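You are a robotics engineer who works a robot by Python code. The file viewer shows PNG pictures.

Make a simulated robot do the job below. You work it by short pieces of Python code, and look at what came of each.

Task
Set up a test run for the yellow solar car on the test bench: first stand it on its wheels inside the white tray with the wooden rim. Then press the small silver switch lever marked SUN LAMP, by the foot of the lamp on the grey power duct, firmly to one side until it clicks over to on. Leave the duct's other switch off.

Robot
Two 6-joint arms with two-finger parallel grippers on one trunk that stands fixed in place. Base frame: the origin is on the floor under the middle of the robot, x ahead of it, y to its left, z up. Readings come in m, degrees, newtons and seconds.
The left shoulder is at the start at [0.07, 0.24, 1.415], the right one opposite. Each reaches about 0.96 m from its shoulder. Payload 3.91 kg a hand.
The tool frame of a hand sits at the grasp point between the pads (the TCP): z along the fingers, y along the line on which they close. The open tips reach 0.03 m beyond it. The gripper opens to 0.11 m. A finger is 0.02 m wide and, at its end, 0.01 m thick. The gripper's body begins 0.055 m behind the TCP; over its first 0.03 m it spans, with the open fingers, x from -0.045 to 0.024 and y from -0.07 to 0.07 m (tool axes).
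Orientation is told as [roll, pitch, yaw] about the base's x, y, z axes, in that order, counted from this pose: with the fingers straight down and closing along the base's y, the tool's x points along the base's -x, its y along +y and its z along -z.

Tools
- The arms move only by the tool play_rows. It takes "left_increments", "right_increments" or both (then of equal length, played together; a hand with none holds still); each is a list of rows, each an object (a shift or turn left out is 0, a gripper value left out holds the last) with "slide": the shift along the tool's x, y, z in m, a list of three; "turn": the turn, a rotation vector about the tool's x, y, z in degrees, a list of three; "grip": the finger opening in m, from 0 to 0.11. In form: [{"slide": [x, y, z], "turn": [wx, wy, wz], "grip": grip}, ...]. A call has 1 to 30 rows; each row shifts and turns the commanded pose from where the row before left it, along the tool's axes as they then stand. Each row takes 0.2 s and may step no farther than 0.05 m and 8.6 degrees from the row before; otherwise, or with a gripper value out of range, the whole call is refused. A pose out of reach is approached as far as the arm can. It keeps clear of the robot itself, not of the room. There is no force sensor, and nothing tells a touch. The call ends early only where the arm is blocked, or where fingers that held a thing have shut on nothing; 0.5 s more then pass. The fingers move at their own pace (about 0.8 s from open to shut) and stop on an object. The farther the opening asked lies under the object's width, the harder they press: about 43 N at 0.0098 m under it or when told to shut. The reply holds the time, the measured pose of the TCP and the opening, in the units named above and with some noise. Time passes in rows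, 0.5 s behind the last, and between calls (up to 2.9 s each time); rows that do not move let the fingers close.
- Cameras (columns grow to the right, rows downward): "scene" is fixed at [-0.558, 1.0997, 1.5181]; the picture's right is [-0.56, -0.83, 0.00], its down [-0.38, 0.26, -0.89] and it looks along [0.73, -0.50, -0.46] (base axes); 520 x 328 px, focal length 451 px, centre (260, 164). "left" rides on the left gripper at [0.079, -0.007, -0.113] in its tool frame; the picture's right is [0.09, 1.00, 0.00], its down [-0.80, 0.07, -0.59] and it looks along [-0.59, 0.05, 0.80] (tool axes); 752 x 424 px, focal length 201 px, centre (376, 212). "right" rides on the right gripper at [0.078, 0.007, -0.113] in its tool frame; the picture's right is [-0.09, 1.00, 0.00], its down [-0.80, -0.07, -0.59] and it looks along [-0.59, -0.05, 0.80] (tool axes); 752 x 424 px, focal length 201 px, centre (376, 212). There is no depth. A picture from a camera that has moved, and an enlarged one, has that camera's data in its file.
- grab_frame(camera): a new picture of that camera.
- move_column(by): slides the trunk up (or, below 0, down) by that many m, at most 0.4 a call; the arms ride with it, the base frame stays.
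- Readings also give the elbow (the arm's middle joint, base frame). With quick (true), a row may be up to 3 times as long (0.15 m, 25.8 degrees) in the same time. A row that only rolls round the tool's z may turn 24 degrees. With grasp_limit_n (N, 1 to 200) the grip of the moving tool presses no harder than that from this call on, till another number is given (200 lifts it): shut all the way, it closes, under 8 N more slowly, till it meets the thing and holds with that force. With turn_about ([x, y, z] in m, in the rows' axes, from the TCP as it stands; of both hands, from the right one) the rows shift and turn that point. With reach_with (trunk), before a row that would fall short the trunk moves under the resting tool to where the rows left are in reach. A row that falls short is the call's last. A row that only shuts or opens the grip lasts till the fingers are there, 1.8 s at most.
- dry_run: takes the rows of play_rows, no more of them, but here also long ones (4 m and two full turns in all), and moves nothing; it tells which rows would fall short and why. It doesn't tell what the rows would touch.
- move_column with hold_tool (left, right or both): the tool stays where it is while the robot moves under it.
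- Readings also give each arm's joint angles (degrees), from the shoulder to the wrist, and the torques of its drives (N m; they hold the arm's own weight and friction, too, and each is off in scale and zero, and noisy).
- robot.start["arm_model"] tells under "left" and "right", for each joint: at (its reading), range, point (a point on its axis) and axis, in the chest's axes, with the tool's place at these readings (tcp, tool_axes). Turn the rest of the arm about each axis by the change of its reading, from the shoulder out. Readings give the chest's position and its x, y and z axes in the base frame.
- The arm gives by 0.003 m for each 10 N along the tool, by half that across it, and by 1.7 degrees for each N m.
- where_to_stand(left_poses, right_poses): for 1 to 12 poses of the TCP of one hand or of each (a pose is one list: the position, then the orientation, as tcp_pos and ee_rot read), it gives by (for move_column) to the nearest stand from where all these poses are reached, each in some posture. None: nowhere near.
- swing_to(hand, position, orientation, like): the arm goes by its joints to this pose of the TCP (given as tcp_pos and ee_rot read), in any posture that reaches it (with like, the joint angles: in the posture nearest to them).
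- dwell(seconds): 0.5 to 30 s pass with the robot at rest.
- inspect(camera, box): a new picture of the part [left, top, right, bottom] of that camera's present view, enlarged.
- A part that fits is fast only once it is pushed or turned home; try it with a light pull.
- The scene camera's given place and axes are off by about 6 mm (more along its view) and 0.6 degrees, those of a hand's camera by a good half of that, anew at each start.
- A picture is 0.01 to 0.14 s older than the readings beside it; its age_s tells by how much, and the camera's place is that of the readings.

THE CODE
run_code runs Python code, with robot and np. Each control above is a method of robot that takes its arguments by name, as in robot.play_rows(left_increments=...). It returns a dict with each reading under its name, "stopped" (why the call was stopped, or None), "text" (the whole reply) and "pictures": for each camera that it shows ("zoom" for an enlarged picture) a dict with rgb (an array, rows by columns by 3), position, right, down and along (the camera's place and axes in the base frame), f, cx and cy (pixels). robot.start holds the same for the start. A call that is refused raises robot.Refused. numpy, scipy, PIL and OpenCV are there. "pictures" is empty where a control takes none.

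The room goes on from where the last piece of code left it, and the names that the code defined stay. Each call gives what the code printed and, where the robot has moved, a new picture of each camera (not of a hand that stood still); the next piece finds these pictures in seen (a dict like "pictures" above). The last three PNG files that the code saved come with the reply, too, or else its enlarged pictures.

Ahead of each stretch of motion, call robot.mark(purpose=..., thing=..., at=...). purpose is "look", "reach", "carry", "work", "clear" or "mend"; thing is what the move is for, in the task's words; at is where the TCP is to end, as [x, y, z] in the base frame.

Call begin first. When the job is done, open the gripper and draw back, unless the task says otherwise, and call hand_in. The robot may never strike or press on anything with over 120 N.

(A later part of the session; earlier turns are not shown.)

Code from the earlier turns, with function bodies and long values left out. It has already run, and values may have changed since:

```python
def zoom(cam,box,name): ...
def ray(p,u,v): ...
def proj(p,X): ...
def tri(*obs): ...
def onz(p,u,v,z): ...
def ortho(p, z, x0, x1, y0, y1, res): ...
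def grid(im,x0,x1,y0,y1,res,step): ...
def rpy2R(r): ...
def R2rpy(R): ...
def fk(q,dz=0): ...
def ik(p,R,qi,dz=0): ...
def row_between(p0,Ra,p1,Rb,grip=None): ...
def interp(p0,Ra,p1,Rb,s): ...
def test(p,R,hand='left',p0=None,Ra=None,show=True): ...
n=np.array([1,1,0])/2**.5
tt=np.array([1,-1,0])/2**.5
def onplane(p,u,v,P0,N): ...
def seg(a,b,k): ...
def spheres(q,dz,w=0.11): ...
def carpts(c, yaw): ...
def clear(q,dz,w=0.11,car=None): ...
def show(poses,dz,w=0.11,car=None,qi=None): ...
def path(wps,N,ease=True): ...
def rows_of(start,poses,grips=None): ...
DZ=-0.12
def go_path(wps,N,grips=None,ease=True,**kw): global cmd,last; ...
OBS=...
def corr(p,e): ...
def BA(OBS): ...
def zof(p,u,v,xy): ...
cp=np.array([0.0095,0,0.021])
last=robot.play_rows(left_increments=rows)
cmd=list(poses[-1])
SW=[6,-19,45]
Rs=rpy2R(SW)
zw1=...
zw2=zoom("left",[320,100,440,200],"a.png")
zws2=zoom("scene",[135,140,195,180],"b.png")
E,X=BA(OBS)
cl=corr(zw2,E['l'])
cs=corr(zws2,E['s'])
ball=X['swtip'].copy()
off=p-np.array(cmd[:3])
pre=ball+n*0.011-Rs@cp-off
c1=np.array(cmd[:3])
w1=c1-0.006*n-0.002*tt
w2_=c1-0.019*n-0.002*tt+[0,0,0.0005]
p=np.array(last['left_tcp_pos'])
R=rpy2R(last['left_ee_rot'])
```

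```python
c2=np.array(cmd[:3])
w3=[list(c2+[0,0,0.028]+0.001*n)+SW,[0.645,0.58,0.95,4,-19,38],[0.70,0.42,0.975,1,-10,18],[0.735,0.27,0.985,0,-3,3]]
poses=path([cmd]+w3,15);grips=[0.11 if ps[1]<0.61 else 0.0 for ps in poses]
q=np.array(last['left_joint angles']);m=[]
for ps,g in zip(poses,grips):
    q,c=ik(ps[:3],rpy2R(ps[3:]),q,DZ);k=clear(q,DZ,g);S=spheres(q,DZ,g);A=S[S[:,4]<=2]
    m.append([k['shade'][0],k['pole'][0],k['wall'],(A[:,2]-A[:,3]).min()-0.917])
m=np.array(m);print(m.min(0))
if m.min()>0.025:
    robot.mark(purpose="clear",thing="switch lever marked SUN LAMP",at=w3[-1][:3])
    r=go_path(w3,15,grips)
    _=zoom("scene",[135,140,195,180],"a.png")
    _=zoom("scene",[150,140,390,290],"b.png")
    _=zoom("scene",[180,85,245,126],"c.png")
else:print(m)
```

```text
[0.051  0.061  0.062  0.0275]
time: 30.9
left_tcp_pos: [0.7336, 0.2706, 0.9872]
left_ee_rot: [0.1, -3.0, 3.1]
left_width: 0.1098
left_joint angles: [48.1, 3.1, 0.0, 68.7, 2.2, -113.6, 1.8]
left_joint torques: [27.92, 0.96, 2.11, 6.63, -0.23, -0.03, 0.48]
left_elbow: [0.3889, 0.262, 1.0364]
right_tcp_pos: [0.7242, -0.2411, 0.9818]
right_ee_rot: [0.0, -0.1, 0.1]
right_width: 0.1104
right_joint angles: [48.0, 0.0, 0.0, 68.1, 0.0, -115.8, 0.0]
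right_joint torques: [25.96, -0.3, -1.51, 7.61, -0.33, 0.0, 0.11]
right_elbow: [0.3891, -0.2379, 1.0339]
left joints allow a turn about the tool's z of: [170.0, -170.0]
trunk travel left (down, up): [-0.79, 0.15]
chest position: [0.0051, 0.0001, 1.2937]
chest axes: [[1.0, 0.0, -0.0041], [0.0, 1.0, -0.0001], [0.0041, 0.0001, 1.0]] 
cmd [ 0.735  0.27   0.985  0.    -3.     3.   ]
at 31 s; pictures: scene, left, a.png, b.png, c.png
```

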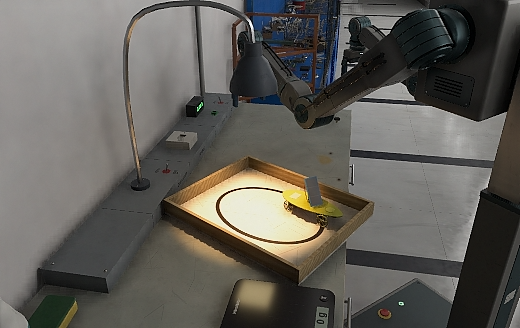

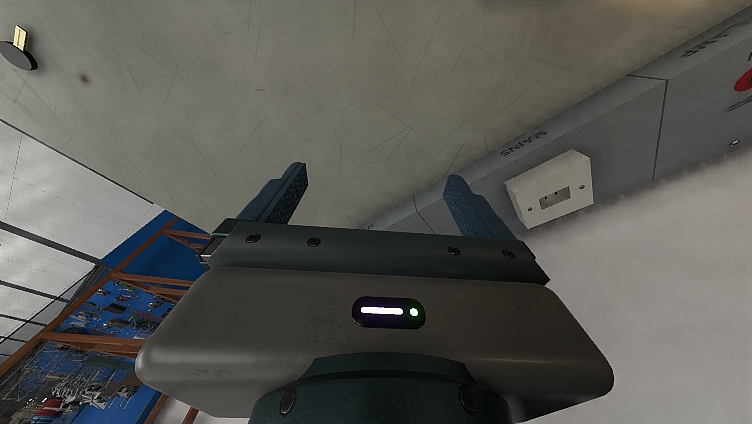

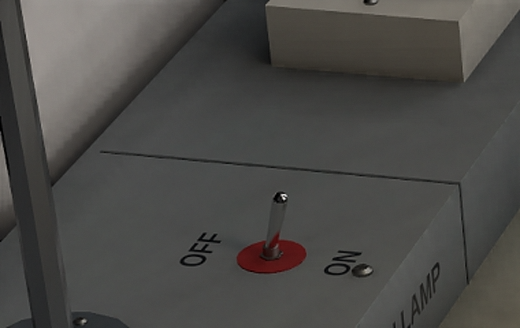

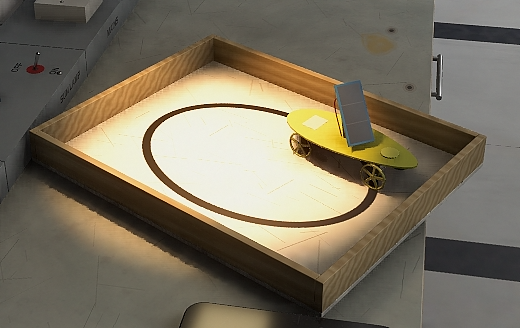

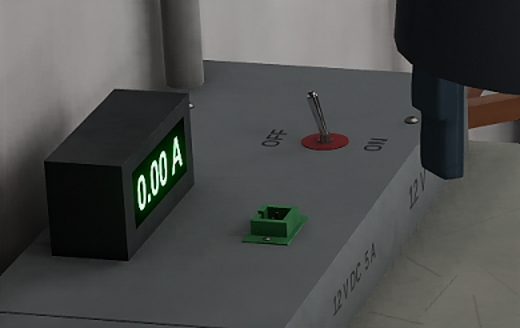

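```python
_=zoom("scene",[150,140,390,290],"a.png")
_=zoom("scene",[270,165,380,235],"b.png")
```

```text
at 31 s; pictures: a.png, b.png
```

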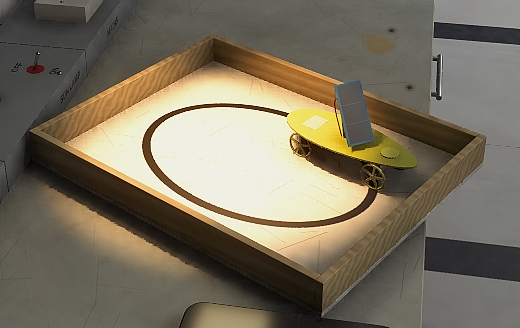

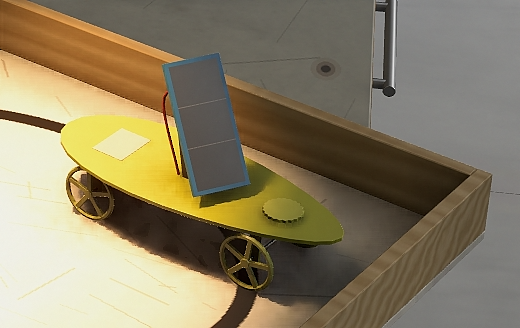

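```python
print(robot.dwell(seconds=2)['time'])
_=zoom("scene",[150,140,390,290],"a.png")
_=zoom("scene",[270,165,380,235],"b.png")
```

```text
32.9
at 33 s; pictures: scene, a.png, b.png
```

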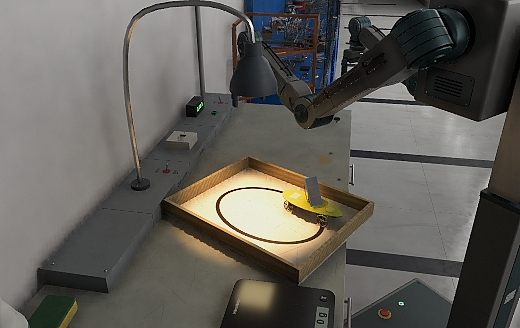

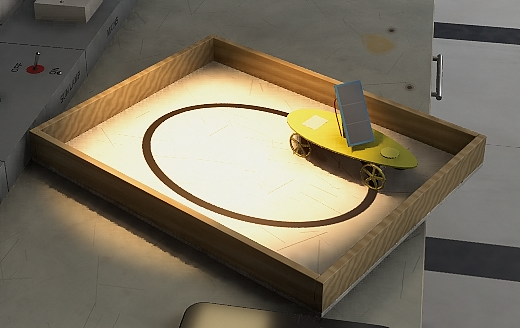

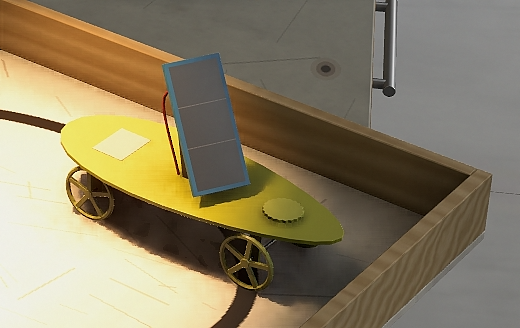

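Request:
hand_in()

```text
Handed in.
```

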